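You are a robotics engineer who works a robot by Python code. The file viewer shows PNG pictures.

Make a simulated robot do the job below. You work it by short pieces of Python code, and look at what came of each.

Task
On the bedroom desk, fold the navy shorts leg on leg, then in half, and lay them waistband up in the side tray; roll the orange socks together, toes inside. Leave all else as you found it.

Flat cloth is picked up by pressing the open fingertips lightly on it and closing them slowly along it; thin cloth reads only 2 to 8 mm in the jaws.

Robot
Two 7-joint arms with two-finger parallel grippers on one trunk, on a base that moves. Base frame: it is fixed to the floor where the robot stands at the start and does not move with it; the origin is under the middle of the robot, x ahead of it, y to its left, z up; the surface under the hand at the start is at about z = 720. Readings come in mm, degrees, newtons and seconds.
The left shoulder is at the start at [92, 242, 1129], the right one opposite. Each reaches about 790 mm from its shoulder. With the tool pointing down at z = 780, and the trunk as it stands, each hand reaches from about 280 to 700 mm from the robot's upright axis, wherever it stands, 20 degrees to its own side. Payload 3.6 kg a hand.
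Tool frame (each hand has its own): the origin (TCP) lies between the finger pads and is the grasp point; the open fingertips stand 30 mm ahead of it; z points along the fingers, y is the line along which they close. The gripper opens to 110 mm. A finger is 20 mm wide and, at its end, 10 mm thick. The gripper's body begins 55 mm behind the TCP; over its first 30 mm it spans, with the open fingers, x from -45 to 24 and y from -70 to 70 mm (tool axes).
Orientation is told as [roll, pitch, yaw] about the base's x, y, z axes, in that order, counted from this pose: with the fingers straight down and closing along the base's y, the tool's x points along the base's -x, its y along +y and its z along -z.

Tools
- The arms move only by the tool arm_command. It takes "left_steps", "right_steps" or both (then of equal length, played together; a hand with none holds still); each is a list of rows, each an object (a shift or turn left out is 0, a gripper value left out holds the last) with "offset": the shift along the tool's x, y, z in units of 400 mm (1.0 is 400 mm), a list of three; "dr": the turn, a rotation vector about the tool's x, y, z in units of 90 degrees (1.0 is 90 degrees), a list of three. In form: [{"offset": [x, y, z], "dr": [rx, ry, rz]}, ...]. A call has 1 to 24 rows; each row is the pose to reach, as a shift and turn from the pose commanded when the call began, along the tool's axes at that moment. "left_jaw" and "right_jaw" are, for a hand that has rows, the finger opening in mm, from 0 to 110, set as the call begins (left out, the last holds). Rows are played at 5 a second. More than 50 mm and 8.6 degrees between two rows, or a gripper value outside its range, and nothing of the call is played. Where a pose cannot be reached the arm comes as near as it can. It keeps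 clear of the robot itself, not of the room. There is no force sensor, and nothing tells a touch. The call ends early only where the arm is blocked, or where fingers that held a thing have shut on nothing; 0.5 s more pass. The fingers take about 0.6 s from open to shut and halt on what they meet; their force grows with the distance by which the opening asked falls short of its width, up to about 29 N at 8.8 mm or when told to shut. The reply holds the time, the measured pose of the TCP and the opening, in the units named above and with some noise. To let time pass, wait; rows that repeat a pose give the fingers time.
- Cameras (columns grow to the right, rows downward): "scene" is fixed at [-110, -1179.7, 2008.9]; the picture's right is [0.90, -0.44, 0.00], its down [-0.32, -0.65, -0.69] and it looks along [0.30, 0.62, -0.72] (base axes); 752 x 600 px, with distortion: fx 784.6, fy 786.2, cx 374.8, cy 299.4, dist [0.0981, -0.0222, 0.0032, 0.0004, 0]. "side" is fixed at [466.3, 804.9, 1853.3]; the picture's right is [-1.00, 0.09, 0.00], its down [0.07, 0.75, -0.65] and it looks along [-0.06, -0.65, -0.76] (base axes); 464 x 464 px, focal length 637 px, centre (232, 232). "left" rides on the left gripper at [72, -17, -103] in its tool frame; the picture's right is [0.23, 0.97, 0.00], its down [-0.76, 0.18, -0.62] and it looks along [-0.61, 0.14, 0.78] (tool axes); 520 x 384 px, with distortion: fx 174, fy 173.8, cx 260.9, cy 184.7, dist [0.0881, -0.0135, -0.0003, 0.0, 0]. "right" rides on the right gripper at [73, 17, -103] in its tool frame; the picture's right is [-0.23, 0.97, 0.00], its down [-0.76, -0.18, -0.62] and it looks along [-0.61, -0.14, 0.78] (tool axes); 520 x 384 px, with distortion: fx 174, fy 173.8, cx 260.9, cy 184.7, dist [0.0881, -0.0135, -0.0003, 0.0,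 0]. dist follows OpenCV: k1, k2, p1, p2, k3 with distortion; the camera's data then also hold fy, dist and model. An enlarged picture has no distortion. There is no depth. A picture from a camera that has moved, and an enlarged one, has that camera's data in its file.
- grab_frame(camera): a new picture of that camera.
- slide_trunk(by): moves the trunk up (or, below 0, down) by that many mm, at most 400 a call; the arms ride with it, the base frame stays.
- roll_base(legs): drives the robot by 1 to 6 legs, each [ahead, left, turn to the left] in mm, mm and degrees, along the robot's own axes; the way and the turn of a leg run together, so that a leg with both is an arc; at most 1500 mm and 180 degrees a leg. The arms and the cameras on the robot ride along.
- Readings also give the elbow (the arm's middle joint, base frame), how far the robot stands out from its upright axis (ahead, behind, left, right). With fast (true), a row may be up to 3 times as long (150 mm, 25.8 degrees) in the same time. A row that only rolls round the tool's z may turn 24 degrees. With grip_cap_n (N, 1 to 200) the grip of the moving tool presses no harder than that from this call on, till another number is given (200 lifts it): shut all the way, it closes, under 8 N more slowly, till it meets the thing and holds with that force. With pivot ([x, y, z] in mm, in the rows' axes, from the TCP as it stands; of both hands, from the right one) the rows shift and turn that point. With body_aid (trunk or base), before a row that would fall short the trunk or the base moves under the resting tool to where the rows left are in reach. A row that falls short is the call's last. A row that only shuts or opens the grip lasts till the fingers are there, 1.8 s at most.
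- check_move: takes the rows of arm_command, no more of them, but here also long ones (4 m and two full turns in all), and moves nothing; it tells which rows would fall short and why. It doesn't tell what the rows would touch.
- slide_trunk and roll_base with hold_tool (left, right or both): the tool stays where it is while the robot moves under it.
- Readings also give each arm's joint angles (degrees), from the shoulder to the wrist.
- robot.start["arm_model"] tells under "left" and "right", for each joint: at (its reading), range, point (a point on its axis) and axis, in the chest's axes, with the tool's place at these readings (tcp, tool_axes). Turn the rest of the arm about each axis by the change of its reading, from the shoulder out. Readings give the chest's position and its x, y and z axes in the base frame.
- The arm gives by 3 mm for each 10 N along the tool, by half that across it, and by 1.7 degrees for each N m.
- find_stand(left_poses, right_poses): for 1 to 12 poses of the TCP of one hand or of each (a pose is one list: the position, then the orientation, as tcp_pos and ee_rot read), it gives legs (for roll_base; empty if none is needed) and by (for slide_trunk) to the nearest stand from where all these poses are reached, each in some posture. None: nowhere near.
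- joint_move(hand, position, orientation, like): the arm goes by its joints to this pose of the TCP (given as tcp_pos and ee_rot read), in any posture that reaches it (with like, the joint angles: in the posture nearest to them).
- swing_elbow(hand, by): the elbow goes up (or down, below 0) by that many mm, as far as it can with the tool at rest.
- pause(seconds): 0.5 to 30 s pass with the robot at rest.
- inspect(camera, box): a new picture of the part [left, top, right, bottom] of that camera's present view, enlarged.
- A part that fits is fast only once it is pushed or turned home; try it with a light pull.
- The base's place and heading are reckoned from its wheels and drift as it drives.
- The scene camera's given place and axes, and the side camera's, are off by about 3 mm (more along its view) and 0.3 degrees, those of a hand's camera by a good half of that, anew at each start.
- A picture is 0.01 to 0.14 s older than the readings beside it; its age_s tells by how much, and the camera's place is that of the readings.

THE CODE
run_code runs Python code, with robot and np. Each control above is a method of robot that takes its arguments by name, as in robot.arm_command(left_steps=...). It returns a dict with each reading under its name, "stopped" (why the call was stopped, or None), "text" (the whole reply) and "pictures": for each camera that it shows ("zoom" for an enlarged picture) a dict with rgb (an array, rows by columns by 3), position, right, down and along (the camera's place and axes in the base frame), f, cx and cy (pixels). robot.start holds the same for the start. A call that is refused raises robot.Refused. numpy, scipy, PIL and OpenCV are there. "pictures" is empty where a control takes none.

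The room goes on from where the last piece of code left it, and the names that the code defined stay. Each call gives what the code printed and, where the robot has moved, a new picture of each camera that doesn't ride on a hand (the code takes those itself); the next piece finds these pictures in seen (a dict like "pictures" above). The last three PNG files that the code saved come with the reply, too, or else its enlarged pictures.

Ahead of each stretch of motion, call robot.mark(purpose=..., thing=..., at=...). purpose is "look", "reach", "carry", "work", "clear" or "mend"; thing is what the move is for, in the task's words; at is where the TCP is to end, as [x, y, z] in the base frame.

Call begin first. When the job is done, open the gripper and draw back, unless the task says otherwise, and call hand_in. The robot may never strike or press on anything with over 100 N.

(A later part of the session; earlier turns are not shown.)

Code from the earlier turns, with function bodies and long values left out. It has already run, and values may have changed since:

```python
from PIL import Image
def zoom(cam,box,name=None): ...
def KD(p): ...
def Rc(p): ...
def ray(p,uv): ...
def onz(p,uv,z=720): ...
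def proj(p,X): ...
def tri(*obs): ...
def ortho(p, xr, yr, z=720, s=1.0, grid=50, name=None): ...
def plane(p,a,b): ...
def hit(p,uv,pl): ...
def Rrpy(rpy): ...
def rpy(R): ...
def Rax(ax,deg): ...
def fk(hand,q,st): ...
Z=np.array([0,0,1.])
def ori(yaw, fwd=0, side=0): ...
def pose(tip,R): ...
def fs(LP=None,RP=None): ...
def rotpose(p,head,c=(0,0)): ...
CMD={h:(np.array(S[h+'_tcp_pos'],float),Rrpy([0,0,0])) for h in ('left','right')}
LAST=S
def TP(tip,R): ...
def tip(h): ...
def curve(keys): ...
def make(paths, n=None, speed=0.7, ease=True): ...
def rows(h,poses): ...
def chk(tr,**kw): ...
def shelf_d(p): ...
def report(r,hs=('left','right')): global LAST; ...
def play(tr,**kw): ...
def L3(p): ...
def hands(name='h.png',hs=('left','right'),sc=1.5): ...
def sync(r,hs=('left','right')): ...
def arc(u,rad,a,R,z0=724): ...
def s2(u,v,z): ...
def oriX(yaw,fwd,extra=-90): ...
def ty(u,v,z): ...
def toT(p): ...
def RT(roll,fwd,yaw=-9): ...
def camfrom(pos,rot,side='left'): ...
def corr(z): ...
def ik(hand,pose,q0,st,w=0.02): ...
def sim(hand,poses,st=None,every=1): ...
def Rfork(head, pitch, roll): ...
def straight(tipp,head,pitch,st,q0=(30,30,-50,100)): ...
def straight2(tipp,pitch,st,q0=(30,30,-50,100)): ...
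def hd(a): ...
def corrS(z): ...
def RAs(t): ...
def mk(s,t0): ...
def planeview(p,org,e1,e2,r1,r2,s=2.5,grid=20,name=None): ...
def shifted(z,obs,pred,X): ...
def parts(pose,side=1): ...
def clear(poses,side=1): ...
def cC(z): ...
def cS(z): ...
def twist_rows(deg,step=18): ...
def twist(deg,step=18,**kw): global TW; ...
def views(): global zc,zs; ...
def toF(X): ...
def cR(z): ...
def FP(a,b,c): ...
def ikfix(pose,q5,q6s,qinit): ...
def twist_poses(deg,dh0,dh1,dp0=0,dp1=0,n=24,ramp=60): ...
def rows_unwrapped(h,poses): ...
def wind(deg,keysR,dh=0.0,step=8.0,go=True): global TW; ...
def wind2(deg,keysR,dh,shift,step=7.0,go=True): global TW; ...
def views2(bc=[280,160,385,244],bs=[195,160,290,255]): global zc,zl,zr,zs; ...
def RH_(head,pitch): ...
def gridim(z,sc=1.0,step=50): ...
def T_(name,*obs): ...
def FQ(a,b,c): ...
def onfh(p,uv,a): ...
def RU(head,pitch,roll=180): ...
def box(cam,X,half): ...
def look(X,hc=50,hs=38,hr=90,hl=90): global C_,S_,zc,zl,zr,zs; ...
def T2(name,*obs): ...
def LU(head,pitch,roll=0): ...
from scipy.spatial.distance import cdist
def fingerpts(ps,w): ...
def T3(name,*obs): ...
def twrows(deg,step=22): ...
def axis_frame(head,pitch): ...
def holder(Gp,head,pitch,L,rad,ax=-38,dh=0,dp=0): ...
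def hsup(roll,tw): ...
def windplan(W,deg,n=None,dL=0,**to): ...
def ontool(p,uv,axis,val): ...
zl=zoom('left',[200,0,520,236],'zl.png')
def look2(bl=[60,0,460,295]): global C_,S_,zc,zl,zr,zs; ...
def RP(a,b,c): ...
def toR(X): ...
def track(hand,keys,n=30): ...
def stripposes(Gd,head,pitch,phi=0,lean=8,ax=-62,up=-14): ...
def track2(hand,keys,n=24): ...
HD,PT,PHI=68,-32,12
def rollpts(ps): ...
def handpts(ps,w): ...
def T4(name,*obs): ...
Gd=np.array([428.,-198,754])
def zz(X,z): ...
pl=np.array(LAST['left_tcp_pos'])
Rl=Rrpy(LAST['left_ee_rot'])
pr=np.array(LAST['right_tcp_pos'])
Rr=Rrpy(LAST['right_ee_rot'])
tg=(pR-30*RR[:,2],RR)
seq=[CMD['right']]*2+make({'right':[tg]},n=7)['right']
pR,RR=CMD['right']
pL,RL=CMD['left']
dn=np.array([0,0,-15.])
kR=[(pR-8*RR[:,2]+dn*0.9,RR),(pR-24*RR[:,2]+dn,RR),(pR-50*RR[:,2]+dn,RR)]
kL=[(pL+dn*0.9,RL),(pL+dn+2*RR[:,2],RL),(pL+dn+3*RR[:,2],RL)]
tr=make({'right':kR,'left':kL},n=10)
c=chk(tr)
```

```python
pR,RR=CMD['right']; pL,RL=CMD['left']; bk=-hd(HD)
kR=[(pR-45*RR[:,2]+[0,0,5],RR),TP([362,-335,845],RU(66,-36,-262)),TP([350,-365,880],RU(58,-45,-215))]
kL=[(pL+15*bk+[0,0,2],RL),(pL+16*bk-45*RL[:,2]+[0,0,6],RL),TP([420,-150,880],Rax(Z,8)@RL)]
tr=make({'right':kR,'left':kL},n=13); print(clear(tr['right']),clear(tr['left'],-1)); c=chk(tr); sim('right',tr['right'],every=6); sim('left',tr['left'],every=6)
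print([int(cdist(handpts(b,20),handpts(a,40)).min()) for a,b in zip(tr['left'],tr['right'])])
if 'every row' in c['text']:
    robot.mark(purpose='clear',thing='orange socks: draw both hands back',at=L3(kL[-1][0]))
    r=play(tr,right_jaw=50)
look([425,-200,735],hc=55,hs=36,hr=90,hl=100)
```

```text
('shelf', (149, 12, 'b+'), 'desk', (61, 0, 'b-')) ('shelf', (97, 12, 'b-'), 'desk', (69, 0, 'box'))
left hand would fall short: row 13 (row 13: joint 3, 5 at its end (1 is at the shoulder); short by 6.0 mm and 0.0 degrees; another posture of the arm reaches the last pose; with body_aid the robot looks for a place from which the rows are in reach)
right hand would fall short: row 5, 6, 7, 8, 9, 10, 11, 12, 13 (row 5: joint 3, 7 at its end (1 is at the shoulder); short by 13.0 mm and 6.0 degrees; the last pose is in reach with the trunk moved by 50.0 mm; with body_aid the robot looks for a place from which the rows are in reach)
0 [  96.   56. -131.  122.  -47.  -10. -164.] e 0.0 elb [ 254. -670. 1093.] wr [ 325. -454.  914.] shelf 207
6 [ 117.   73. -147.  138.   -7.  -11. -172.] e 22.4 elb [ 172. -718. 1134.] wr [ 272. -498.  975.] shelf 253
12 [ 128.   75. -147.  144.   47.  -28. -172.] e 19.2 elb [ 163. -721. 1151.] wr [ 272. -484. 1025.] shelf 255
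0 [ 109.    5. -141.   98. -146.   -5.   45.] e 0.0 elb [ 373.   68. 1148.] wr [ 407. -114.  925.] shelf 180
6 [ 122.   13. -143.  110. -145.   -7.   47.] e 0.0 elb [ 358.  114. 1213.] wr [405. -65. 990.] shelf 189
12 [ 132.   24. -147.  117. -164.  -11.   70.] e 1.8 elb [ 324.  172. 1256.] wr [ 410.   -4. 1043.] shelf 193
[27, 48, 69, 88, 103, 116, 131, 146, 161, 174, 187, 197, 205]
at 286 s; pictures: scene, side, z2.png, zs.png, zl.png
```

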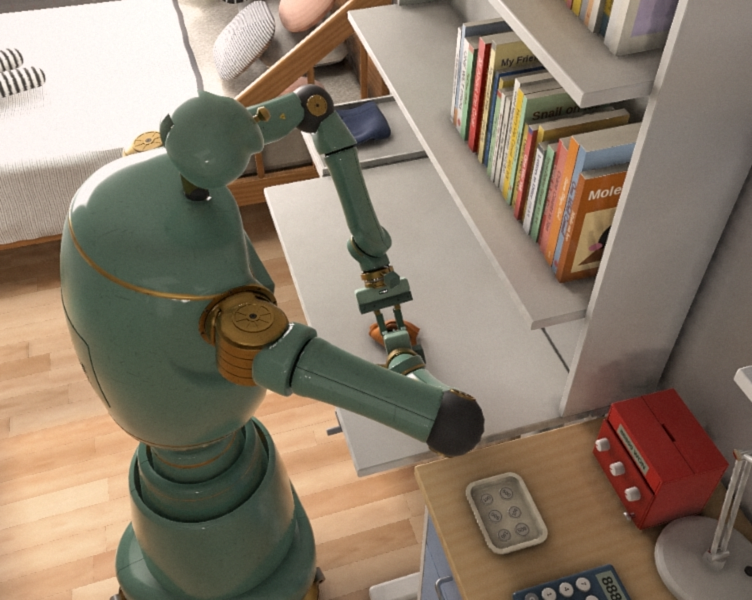

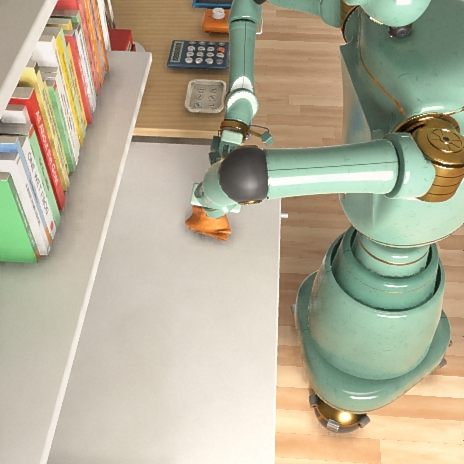

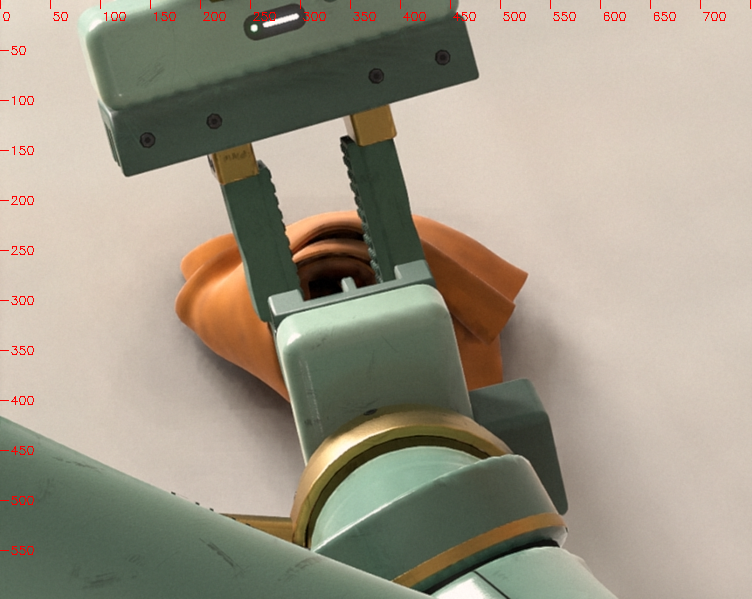

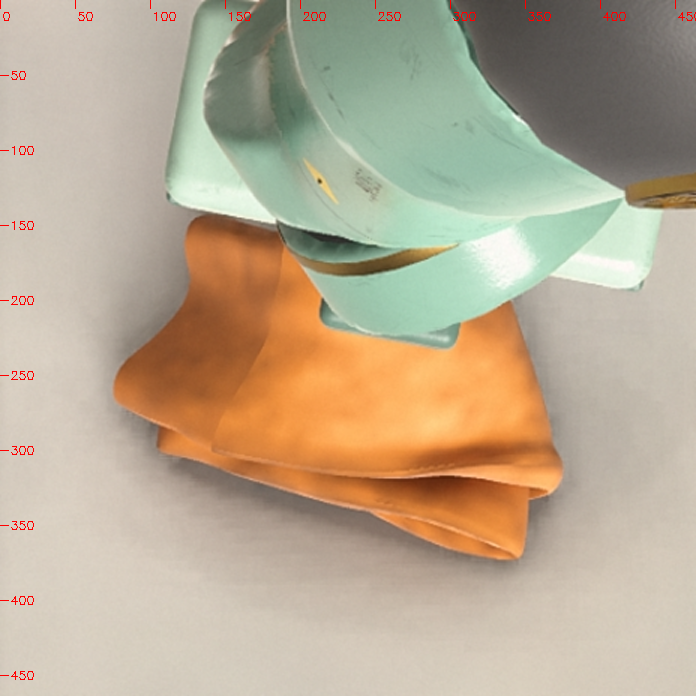

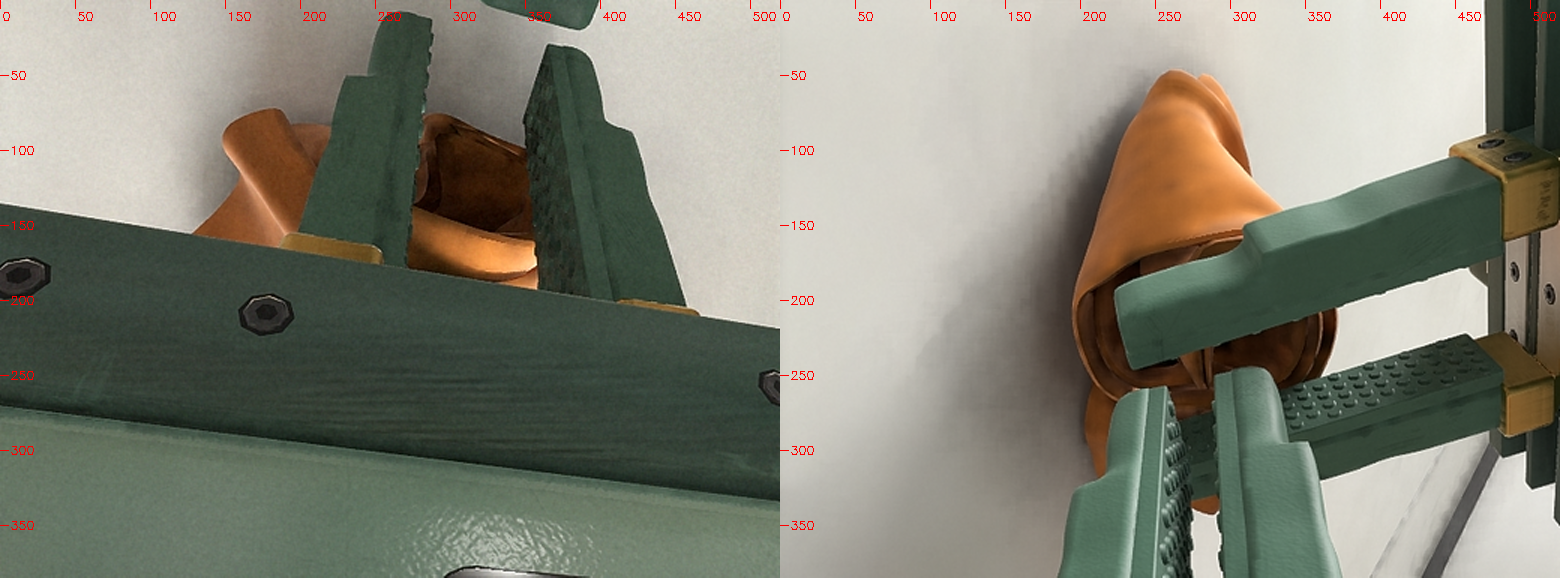

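```python
def qpose(hand,q): _,t,R=fk(hand,np.array(q,float),LAST); return (t,R)
def desc(ps): p,R=ps; z_=R[:,2]; return (p+30*z_).round().tolist(),'head',round(np.degrees(np.arctan2(z_[1],z_[0]))),'pitch',round(np.degrees(np.arcsin(z_[2])))
pR,RR=CMD['right']; pL,RL=CMD['left']
kR=[TP([396,-283,803],RU(68,-35,-272)),TP([400,-298,828],RU(66,-46,-240)),TP([404,-300,850],RU(64,-60,-185))]
kL=[(pL+15*bk+[0,0,2],RL),(pL+16*bk-42*RL[:,2]+[0,0,6],RL),TP([425,-95,872],LU(-84,-32,-4))]
tr=make({'right':kR,'left':kL},n=16); print(clear(tr['right']),clear(tr['left'],-1)); c=chk(tr); sim('right',tr['right'],every=4); sim('left',tr['left'],every=4)
print([int(cdist(handpts(b,50),handpts(a,24)).min()) for a,b in zip(tr['left'],tr['right'])])
print(desc(CMD['left']),[desc(p)[0] for p in tr['left']])
```

```text
('shelf', (96, 15, 'b+'), 'desk', (58, 0, 'b-')) ('shelf', (121, 15, 'b-'), 'desk', (69, 0, 'box'))
every row is in reach
0 [  98.   52. -134.  122.  -42.  -13. -162.] e 0.0 elb [ 269. -658. 1097.] wr [ 330. -443.  913.] shelf 204
4 [ 116.   50. -147.  128.  -15.  -15. -155.] e 0.0 elb [ 278. -651. 1161.] wr [ 330. -446.  963.] shelf 203
8 [ 124.   46. -147.  131.   29.  -19. -159.] e 0.0 elb [ 283. -638. 1194.] wr [ 338. -428. 1002.] shelf 199
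12 [ 130.   41. -147.  131.   52.  -23. -144.] e 0.0 elb [ 292. -616. 1224.] wr [ 347. -409. 1030.] shelf 193
15 [ 132.   38. -147.  130.   66.  -23. -139.] e 0.0 elb [ 297. -602. 1238.] wr [ 356. -399. 1041.] shelf 186
0 [ 109.    5. -141.   98. -146.   -5.   45.] e 0.0 elb [ 373.   69. 1148.] wr [ 407. -112.  925.] shelf 180
4 [ 112.    6. -141.  101. -146.   -5.   46.] e 0.0 elb [ 372.   74. 1164.] wr [ 405. -109.  942.] shelf 182
8 [ 115.   17. -140.  109. -145.   -6.   46.] e 0.0 elb [ 361.  134. 1180.] wr [405. -58. 968.] shelf 191
12 [ 118.   34. -142.  114. -143.  -15.   48.] e 0.0 elb [ 322.  222. 1184.] wr [405.  33. 981.] shelf 205
15 [ 122.   43. -147.  115. -145.  -23.   55.] e 0.0 elb [ 291.  262. 1191.] wr [406.  91. 989.] shelf 213
[21, 28, 34, 40, 44, 47, 50, 55, 66, 82, 102, 120, 136, 152, 167, 179]
([399.0, -250.0, 760.0], 'head', -94, 'pitch', -48) [[396.0, -258.0, 760.0], [393.0, -264.0, 762.0], [393.0, -263.0, 765.0], [394.0, -260.0, 770.0], [394.0, -254.0, 778.0], [394.0, -247.0, 787.0], [395.0, -238.0, 796.0], [396.0, -229.0, 805.0], [399.0, -216.0, 815.0], [402.0, -201.0, 825.0], [406.0, -183.0, 834.0], [410.0, -164.0, 843.0], [414.0, -145.0, 852.0], [418.0, -126.0, 860.0], [422.0, -109.0, 866.0], [425.0, -95.0, 872.0]]
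at 286 s; pictures: scene, side
```

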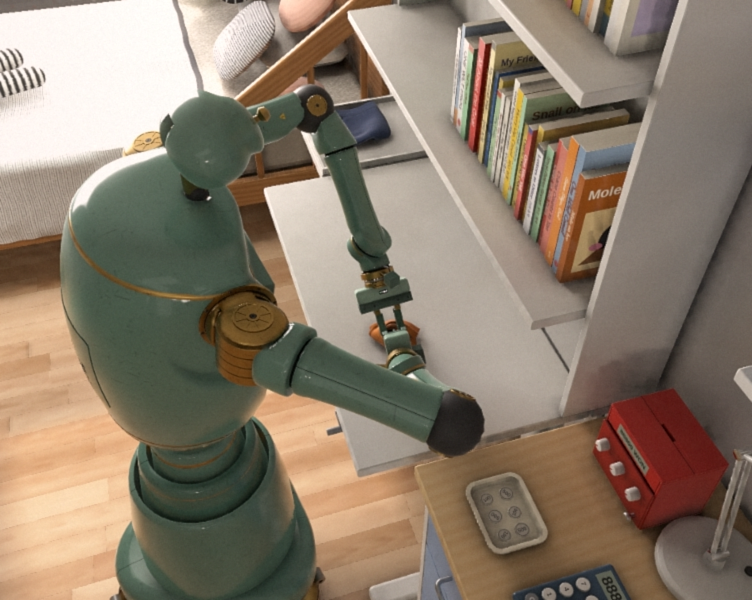

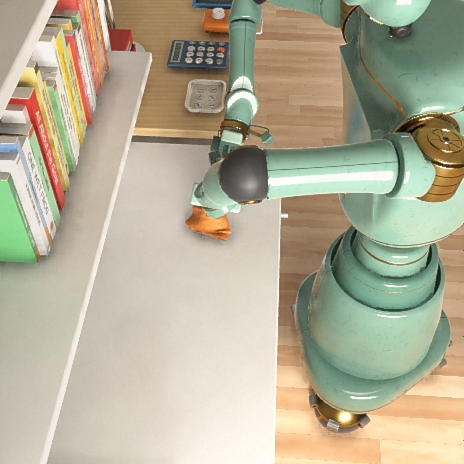

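```python
robot.mark(purpose='clear',thing='orange socks: draw both hands back',at=L3(kL[-1][0]))
r=play(tr,right_jaw=60)
look([425,-200,735],hc=55,hs=36,hr=90,hl=90)
```

```text
right tcp [ 397.7 -313.4  876.3] rot [2.7, 29.9, -110.3] tip [ 404.2 -299.9  850.3] err [0.3 0.1 0.3] [0.1 0.1 0. ] w 59.5 elb [294.1, -612.9, 1226.0] q [129.5, 40.6, -143.6, 130.0, 69.9, -26.9, -142.6]
left tcp [422.  -70.2 887.8] rot [5.9, 57.9, 103.1] tip [424.7 -95.5 871.9] err [-0.3 -0.5 -0.1] [-0.1 -0.3 -0. ] w 23.4 elb [290.0, 265.0, 1188.9] q [121.8, 43.8, -146.3, 114.8, -145.9, -22.2, 55.3]
t 289.9 base [-30.0, -184.2, 0.2] chest [42.8, -182.9, 1133.6]
["left joints allow a turn about the tool's z of: [240.0, -110.0]", "right joints allow a turn about the tool's z of: [320.0, -30.0]"]
at 290 s; pictures: scene, side, z2.png, zs.png, zl.png
```

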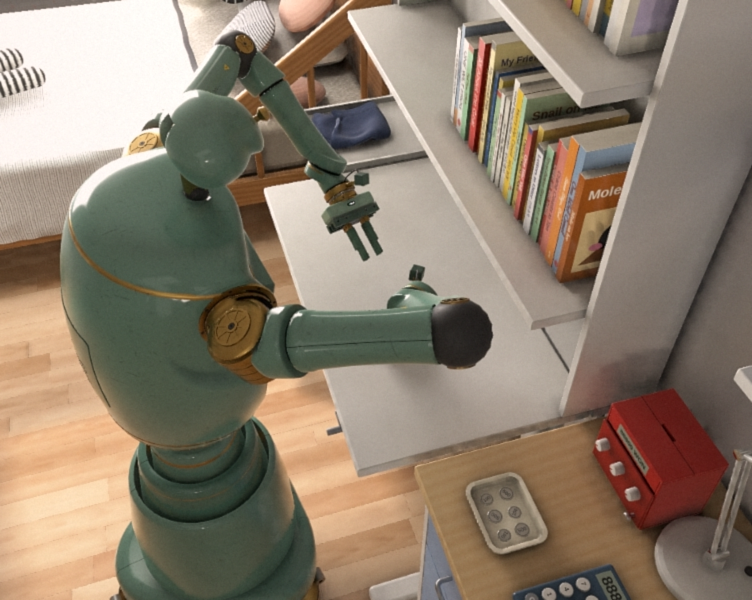

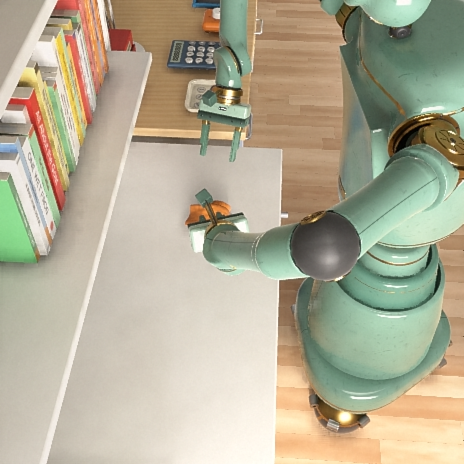

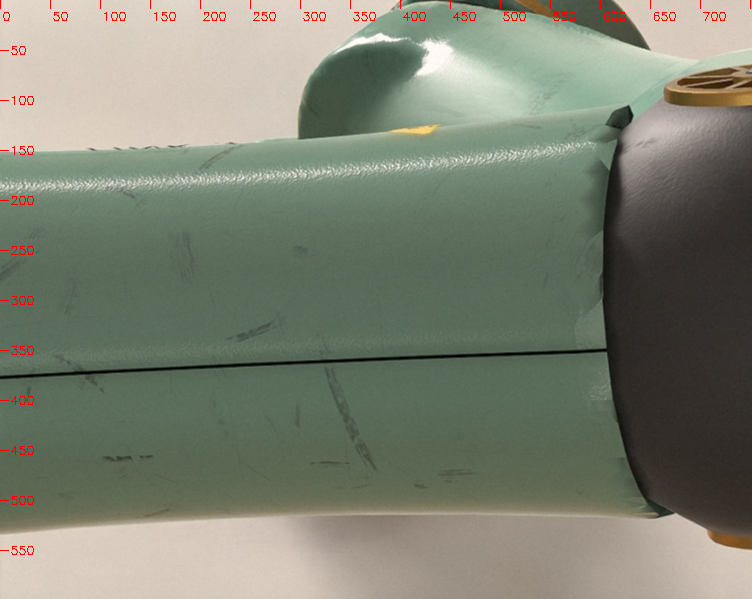

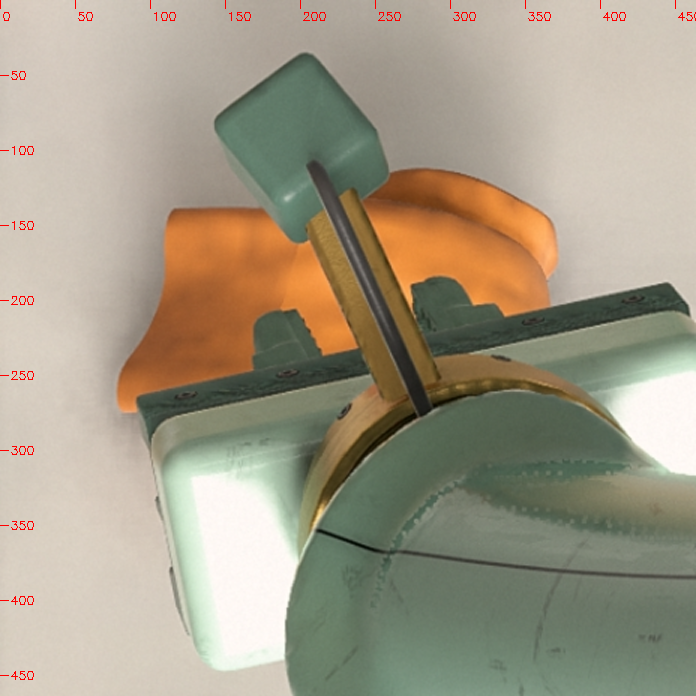

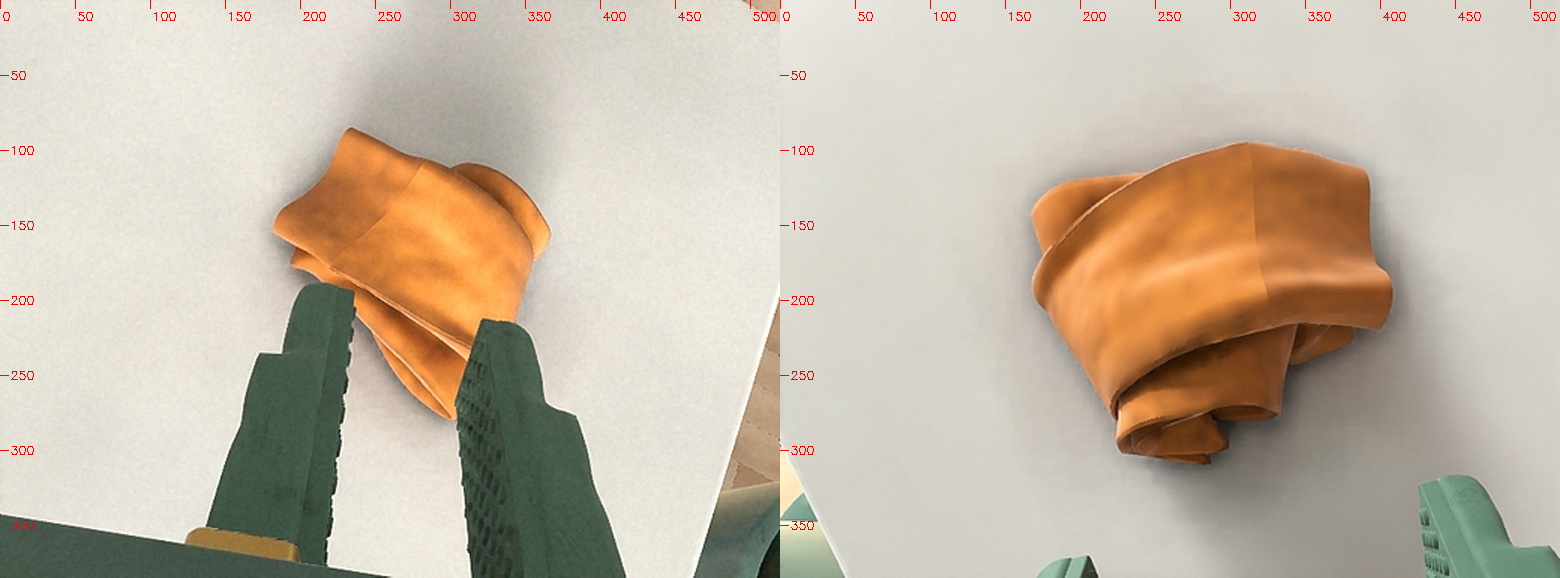

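```python
X0=np.array([425,-205,732.])
zr=zoom('right',box('right',X0,48)); zl=zoom('left',box('left',X0,45))
Image.fromarray(gridim(zr,2.2)).save('zr.png'); Image.fromarray(gridim(zl,2.2)).save('zl.png')
a=ortho(zr,(350,510),(-290,-130),z=735,s=4,grid=20); b=ortho(zl,(350,510),(-290,-130),z=735,s=4,grid=20)
Image.fromarray(np.hstack([a,b])).save('o.png'); print(zr['position'],zl['position'])
```

```text
[ 411.8 -306.2 1002.9] [ 438.7  -18.4 1002.8]
at 290 s; pictures: zr.png, zl.png, o.png
```

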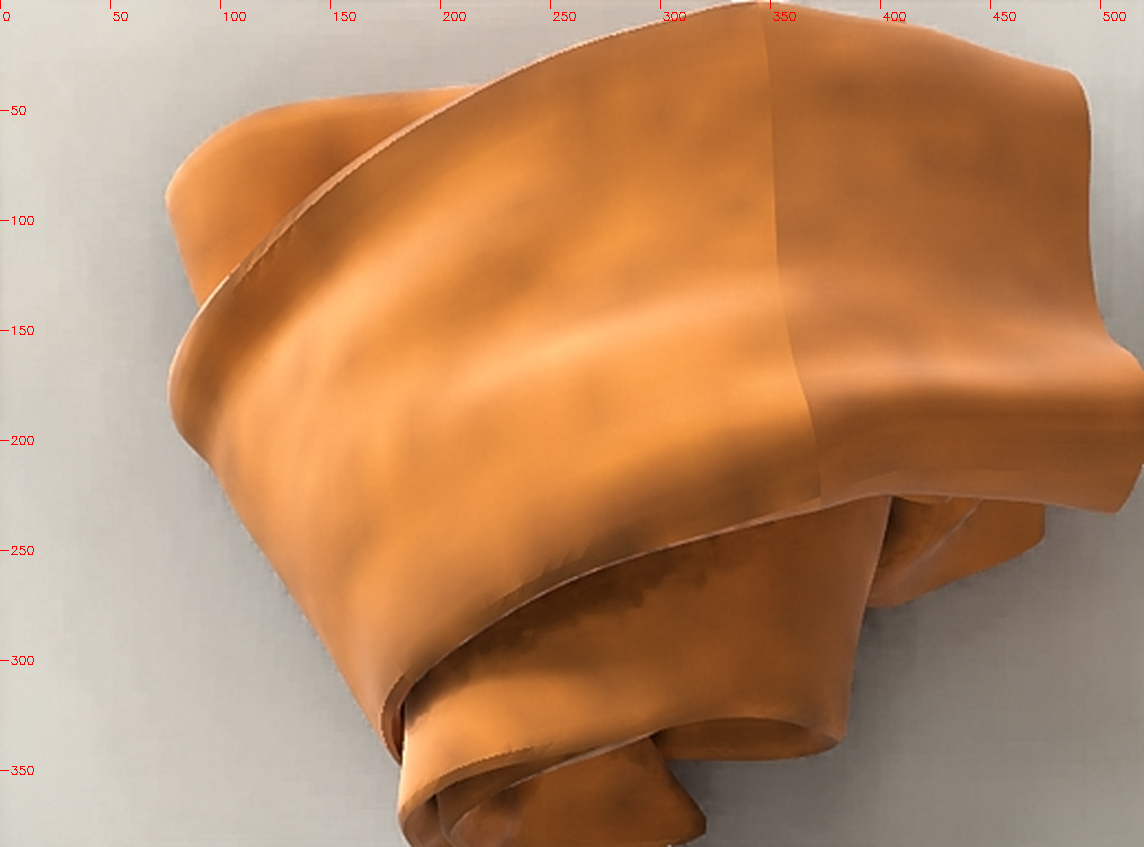

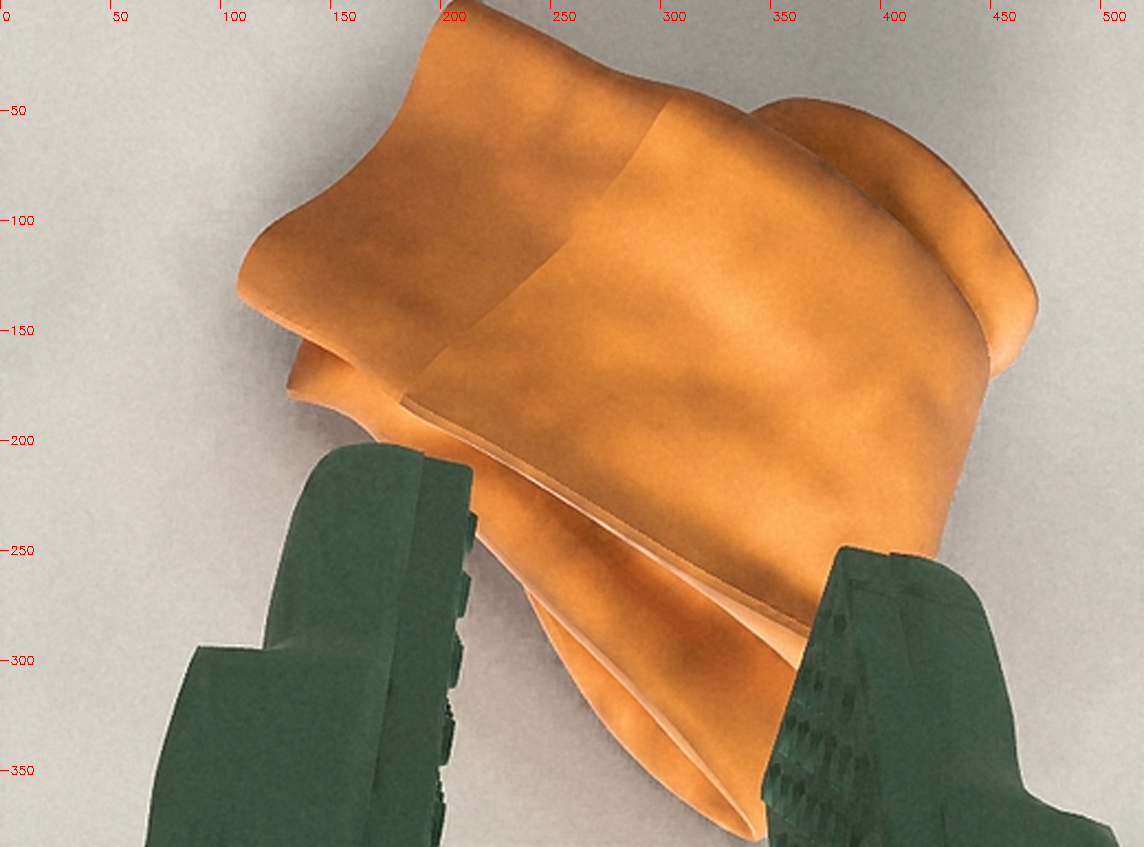

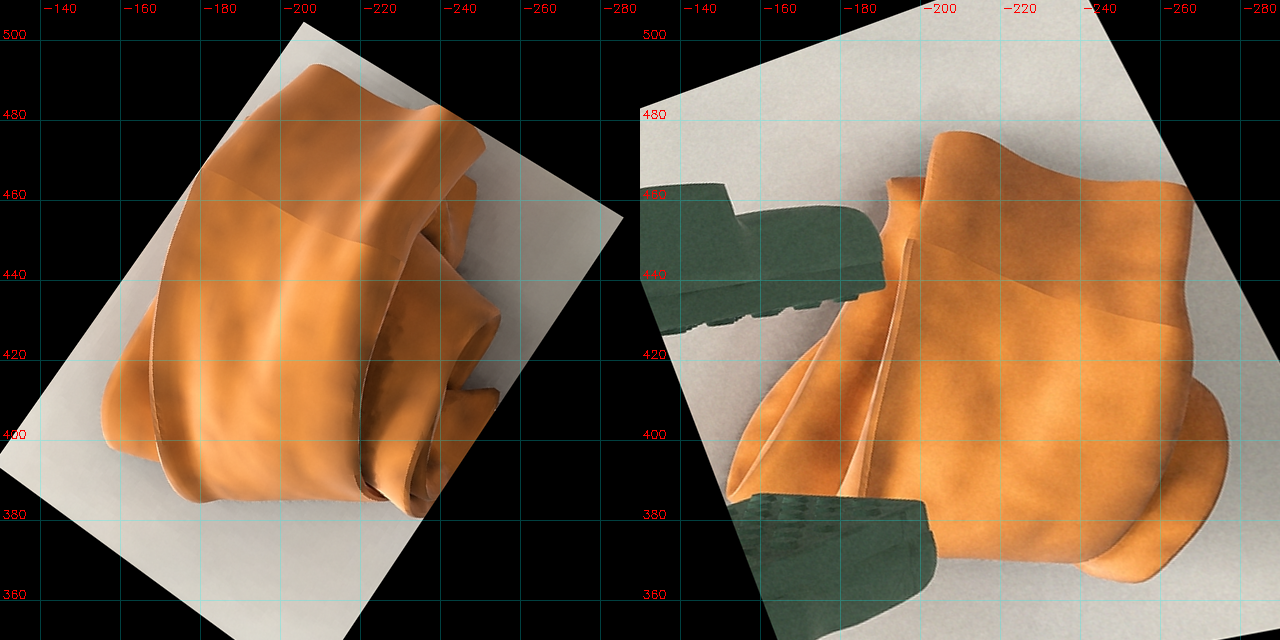

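```python
X0=np.array([420,-228,732.])
zr=zoom('right',box('right',X0,56)); zr3=zoom('right',box('right',[405,-245,730],30))
Image.fromarray(gridim(zr,2.2)).save('zr.png')
im=np.clip((zr3['rgb']/255.)**0.7*255,0,255).astype(np.uint8); Image.fromarray(gridim({'rgb':im},2.2)).save('a.png')
a=ortho(zr,(350,510),(-290,-130),z=728,s=4,grid=20); Image.fromarray(a).save('o.png')
```

```text
at 290 s; pictures: zr.png, a.png, o.png
```

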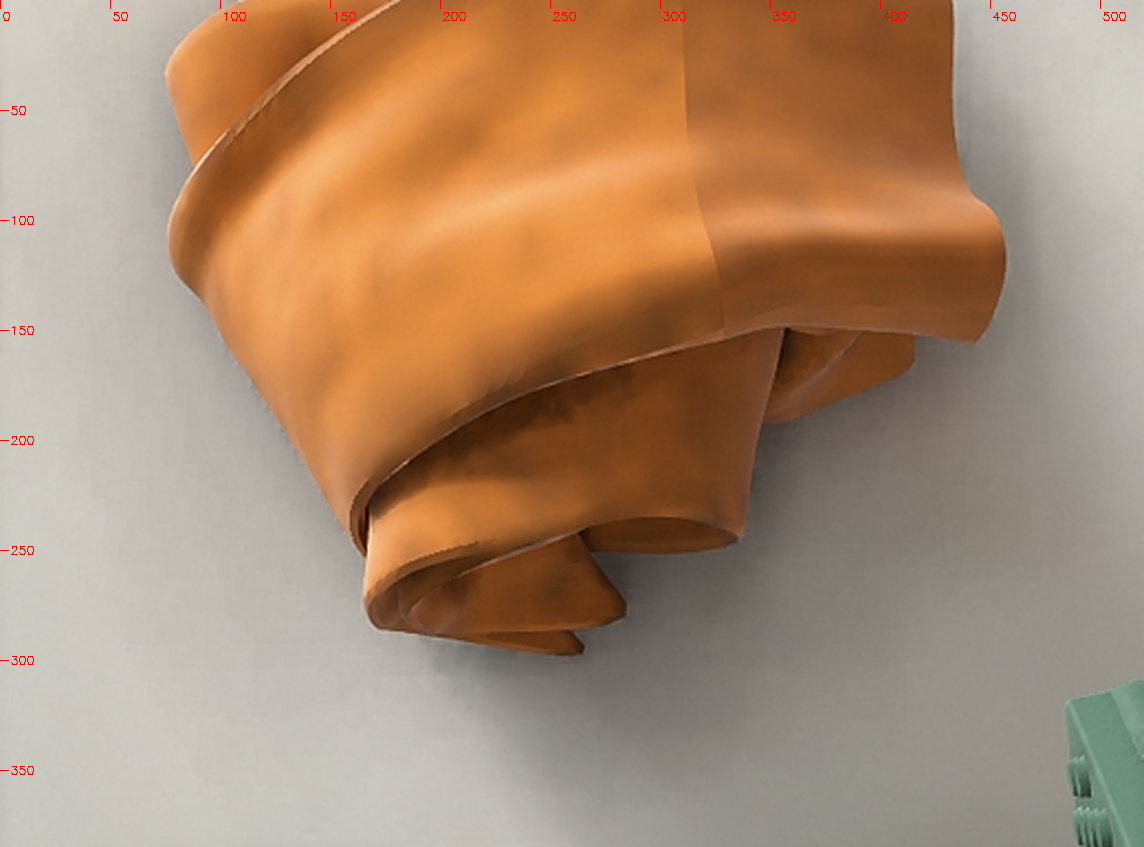

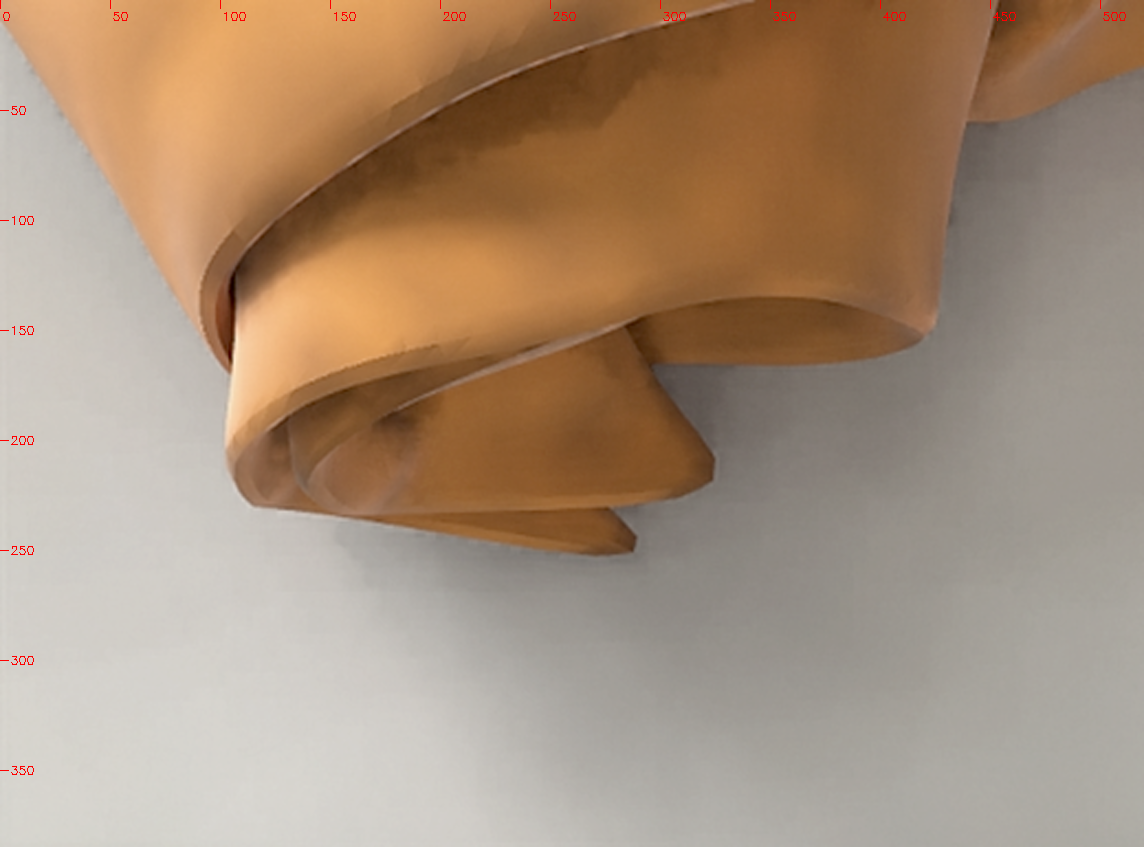

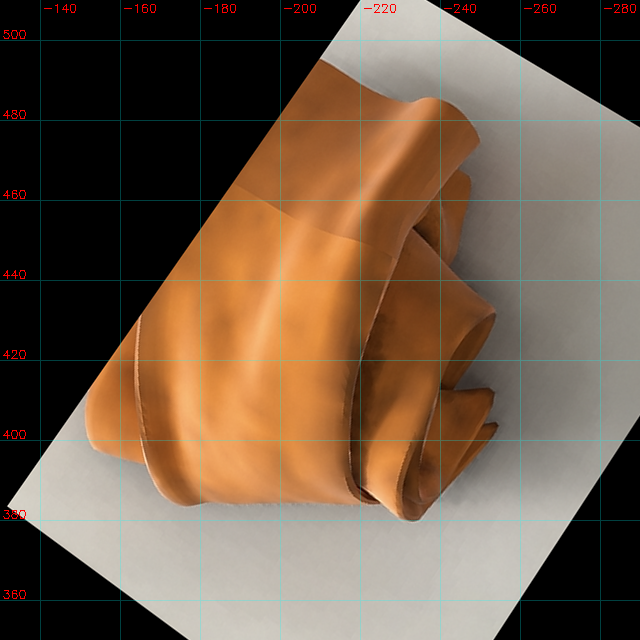

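```python
RLg=LU(-99,-40,0); gT=np.array([420.,-226,733])
preg=TP(gT-62*RLg[:,2]+[0,0,12],RLg)
tr=make({'left':[preg]},n=6); print(clear(tr['left'],-1)); c=chk(tr); sim('left',tr['left']+[TP(gT,RLg)],every=3)
print(min(int(cdist(handpts(CMD['right'],60),handpts(a,110)).min()) for a in tr['left']+[TP(gT,RLg)]))
if 'every row' in c['text']:
    robot.mark(purpose='mend',thing='orange socks: reach for the roll',at=L3(TP(gT,RLg)[0]))
    r=play(tr,left_jaw=110,grip_cap_n=200)
zlA=zl
zl=zoom('left',box('left',[420,-210,735],95)); zr=zoom('right',box('right',[425,-205,740],75))
Image.fromarray(gridim(zl,2.2)).save('zl.png'); Image.fromarray(gridim(zr,2.2)).save('zr.png'); print(zl['position'])
```

```text
('shelf', (109, 5, 'wrist'), 'desk', (75, 5, 'box'))
every row is in reach
0 [ 120.   41. -146.  113. -146.  -23.   55.] e 0.0 elb [ 302.  251. 1186.] wr [412.  78. 981.] shelf 205
3 [ 113.   27. -144.  102. -148.  -25.   56.] e 0.0 elb [ 346.  184. 1164.] wr [440.  20. 945.] shelf 168
6 [ 100.   12. -141.   86. -148.  -24.   54.] e 0.0 elb [ 369.  106. 1099.] wr [446. -60. 874.] shelf 149
116
left tcp [ 430.8 -156.3  804.5] rot [-0.3, 50.0, 80.8] tip [ 427.3 -179.   785.2] err [-0.2  0.1  0.4] [-0.  -0.2  0. ] w 110.1 elb [360.9, 143.9, 1153.2] q [110.4, 18.5, -145.0, 95.4, -146.9, -27.5, 55.5]
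t 291.6 base [-30.0, -184.2, 0.2] chest [42.7, -182.6, 1133.6]
["left joints allow a turn about the tool's z of: [240.0, -120.0]"]
[ 452.7 -127.2  926.2]
at 292 s; pictures: scene, side, zl.png, zr.png
```

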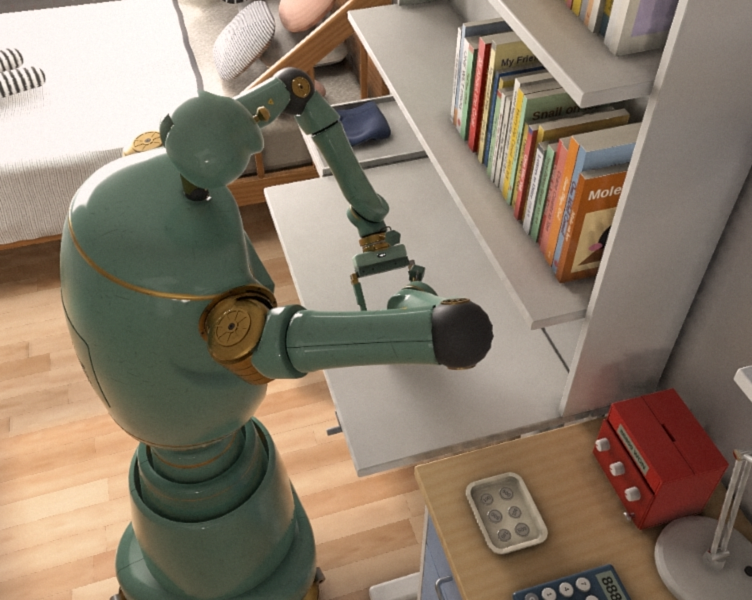

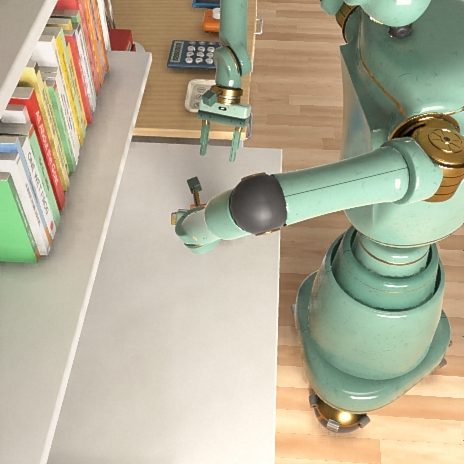

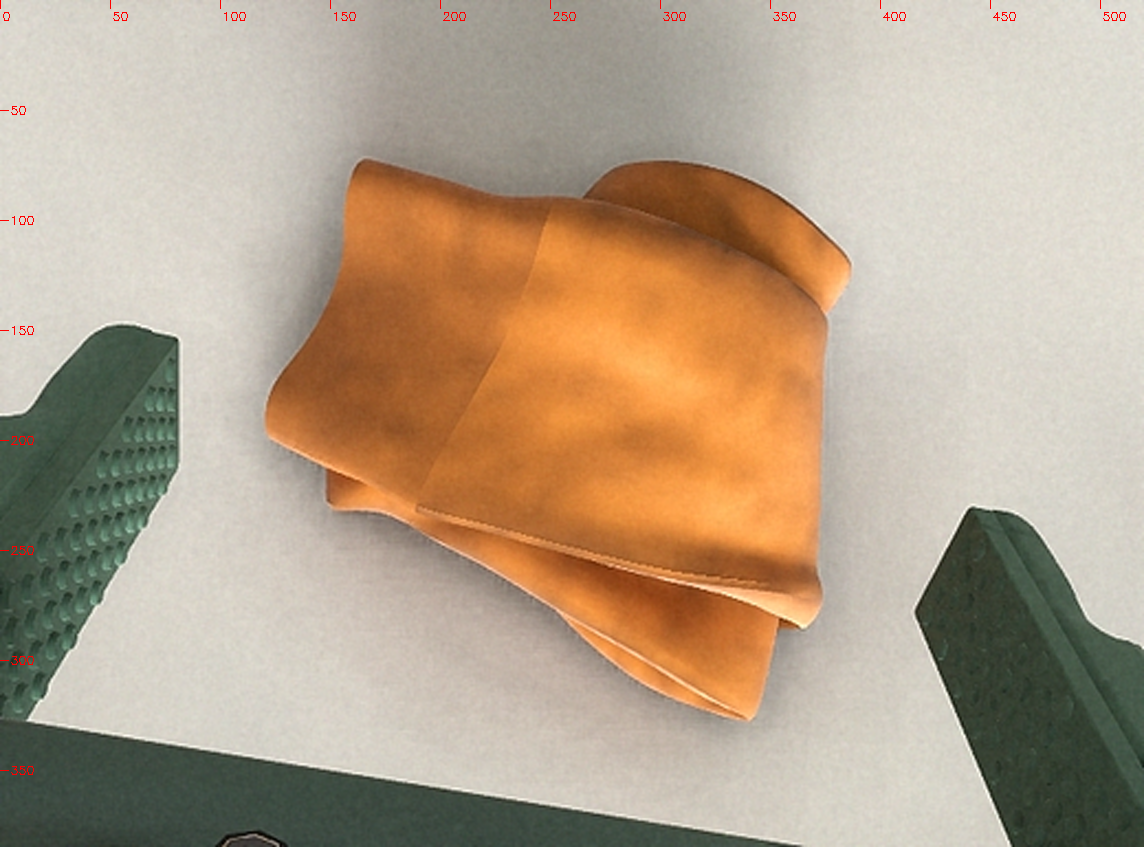

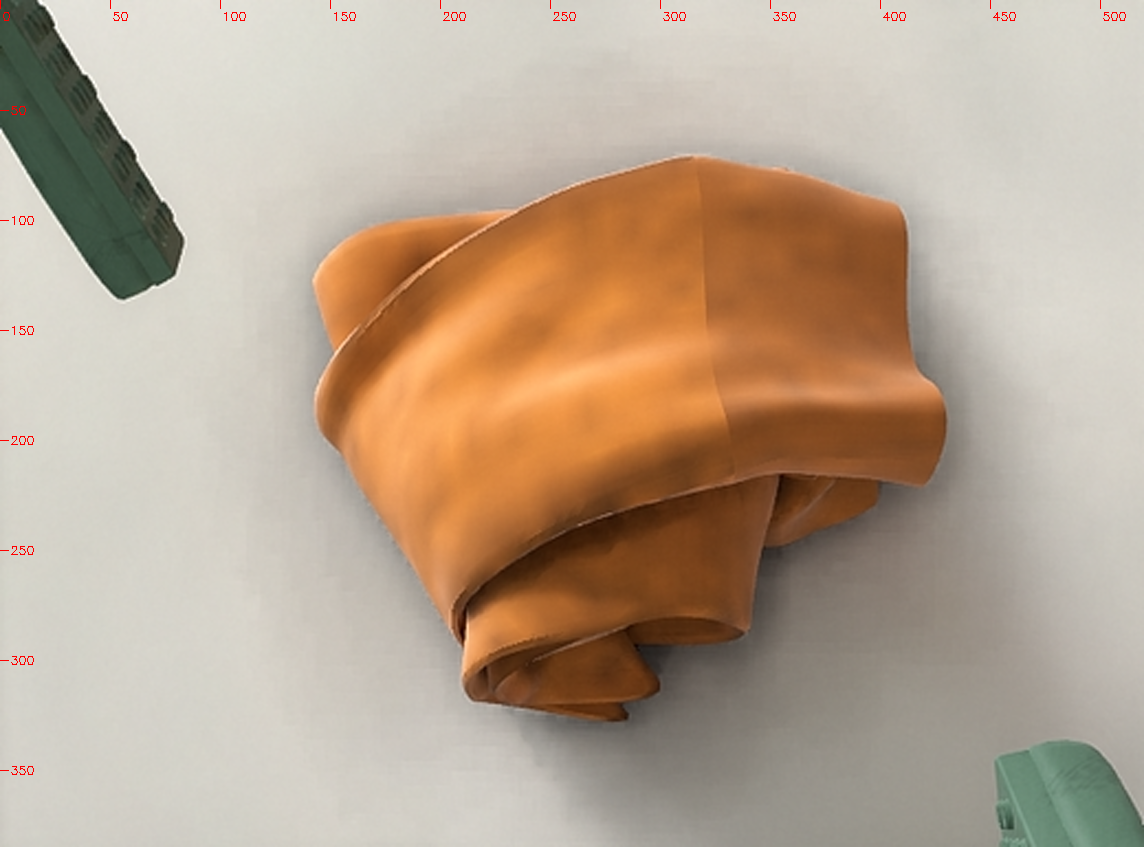

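```python
print(LAST['clock'],tip('left').round(),tip('right').round())
pts_={'A cuff heel':((112,133),(122,197),(410,94)),'A cuff instep':((205,0),(164,73),(420,220)),'band heel':((183,183),(190,231),(316,71)),'band instep':((305,46),(250,92),(334,218)),'B cuff heel':((131,177),(149,229),None),'B heel tip':((345,380),(340,326),(143,129)),'turn1 near':((471,138),(386,120),(212,313))}
for k_,(a,b,c_) in pts_.items():
    X,res=tri((zlA,a),(zl,b)); s_=''
    if c_: s_=('right cam at that z:',onz(zr,c_,X[2]).round(),'3cam',tri((zlA,a),(zl,b),(zr,c_)))
    print(k_,X,res,s_)
for k_,uv in (('near edge base',(376,143)),('near edge mid',(373,210)),('near edge heel',(372,278))): print(k_,[onz(zl,uv,z).round() for z in (730,742)])
for k_,uv in (('hornB',(299,312)),('hornA',(284,327)),('turn1 far',(340,287))): print(k_,[onz(zr,uv,z).round() for z in (726,738)])
```

```text
291.6 [ 427. -179.  785.] [ 404. -300.  850.]
A cuff heel [ 475.2 -202.3  738.7] [0.5, 0.5] ('right cam at that z:', array([ 493., -210.,  739.]), '3cam', (array([ 481.9, -206.5,  734.7]), [6.7, 6.0, 12.6]))
A cuff instep [ 460.7 -242.1  761.4] [0.4, 0.4] ('right cam at that z:', array([ 467., -256.,  761.]), '3cam', (array([ 464.2, -252.7,  749.5]), [2.1, 3.8, 5.7]))
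band heel [ 449.3 -184.9  753.2] [0.1, 0.1] ('right cam at that z:', array([ 465., -188.,  753.]), '3cam', (array([ 454.4, -186.5,  752.8]), [5.3, 5.2, 10.5]))
band instep [ 429.2 -232.9  769.2] [0.2, 0.2] ('right cam at that z:', array([ 440., -240.,  769.]), '3cam', (array([ 432.9, -237.1,  765.1]), [4.0, 4.3, 8.2]))
B cuff heel [ 464.8 -189.3  739.8] [0.1, 0.1] 
B heel tip [ 385.1 -154.1  731. ] [0.7, 0.7] ('right cam at that z:', array([ 398., -155.,  731.]), '3cam', (array([ 390.1, -153.9,  733.8]), [5.2, 3.2, 8.4]))
turn1 near [ 370.8 -235.9  755.4] [0.7, 0.7] ('right cam at that z:', array([ 383., -239.,  755.]), '3cam', (array([ 375.2, -236.3,  755.6]), [4.8, 3.7, 8.4]))
near edge base [array([ 365., -239.,  730.]), array([ 370., -232.,  742.])]
near edge mid [array([ 368., -207.,  730.]), array([ 373., -202.,  742.])]
near edge heel [array([ 370., -175.,  730.]), array([ 375., -172.,  742.])]
hornB [array([ 412., -252.,  726.]), array([ 412., -254.,  738.])]
hornA [array([ 403., -253.,  726.]), array([ 404., -256.,  738.])]
turn1 far [array([ 433., -253.,  726.]), array([ 432., -255.,  738.])]
at 292 s; pictures: none, as the robot has not moved
```

```python
import inspect as _i
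print(CMD)
look(np.array([420,-205,740.]),90,90,90,90)
```

```text
{'left': (array([ 431.02488924, -156.39158883,  804.13646009]), array([[-1.00554136e-01, -9.87688341e-01, -1.19835753e-01],
       [-6.34873828e-01,  1.56434465e-01, -7.56613165e-01],
       [ 7.66044443e-01,  5.55111512e-17, -6.42787610e-01]])), 'right': (array([ 397.4244328 , -313.48191069,  875.98076211]), array([[ 0.29986084,  0.92846172,  0.21918557],
       [ 0.81362307, -0.36886286,  0.44939702],
       [ 0.49809735,  0.04357787, -0.8660254 ]]))}
at 292 s; pictures: z2.png, zs.png, zl.png
```

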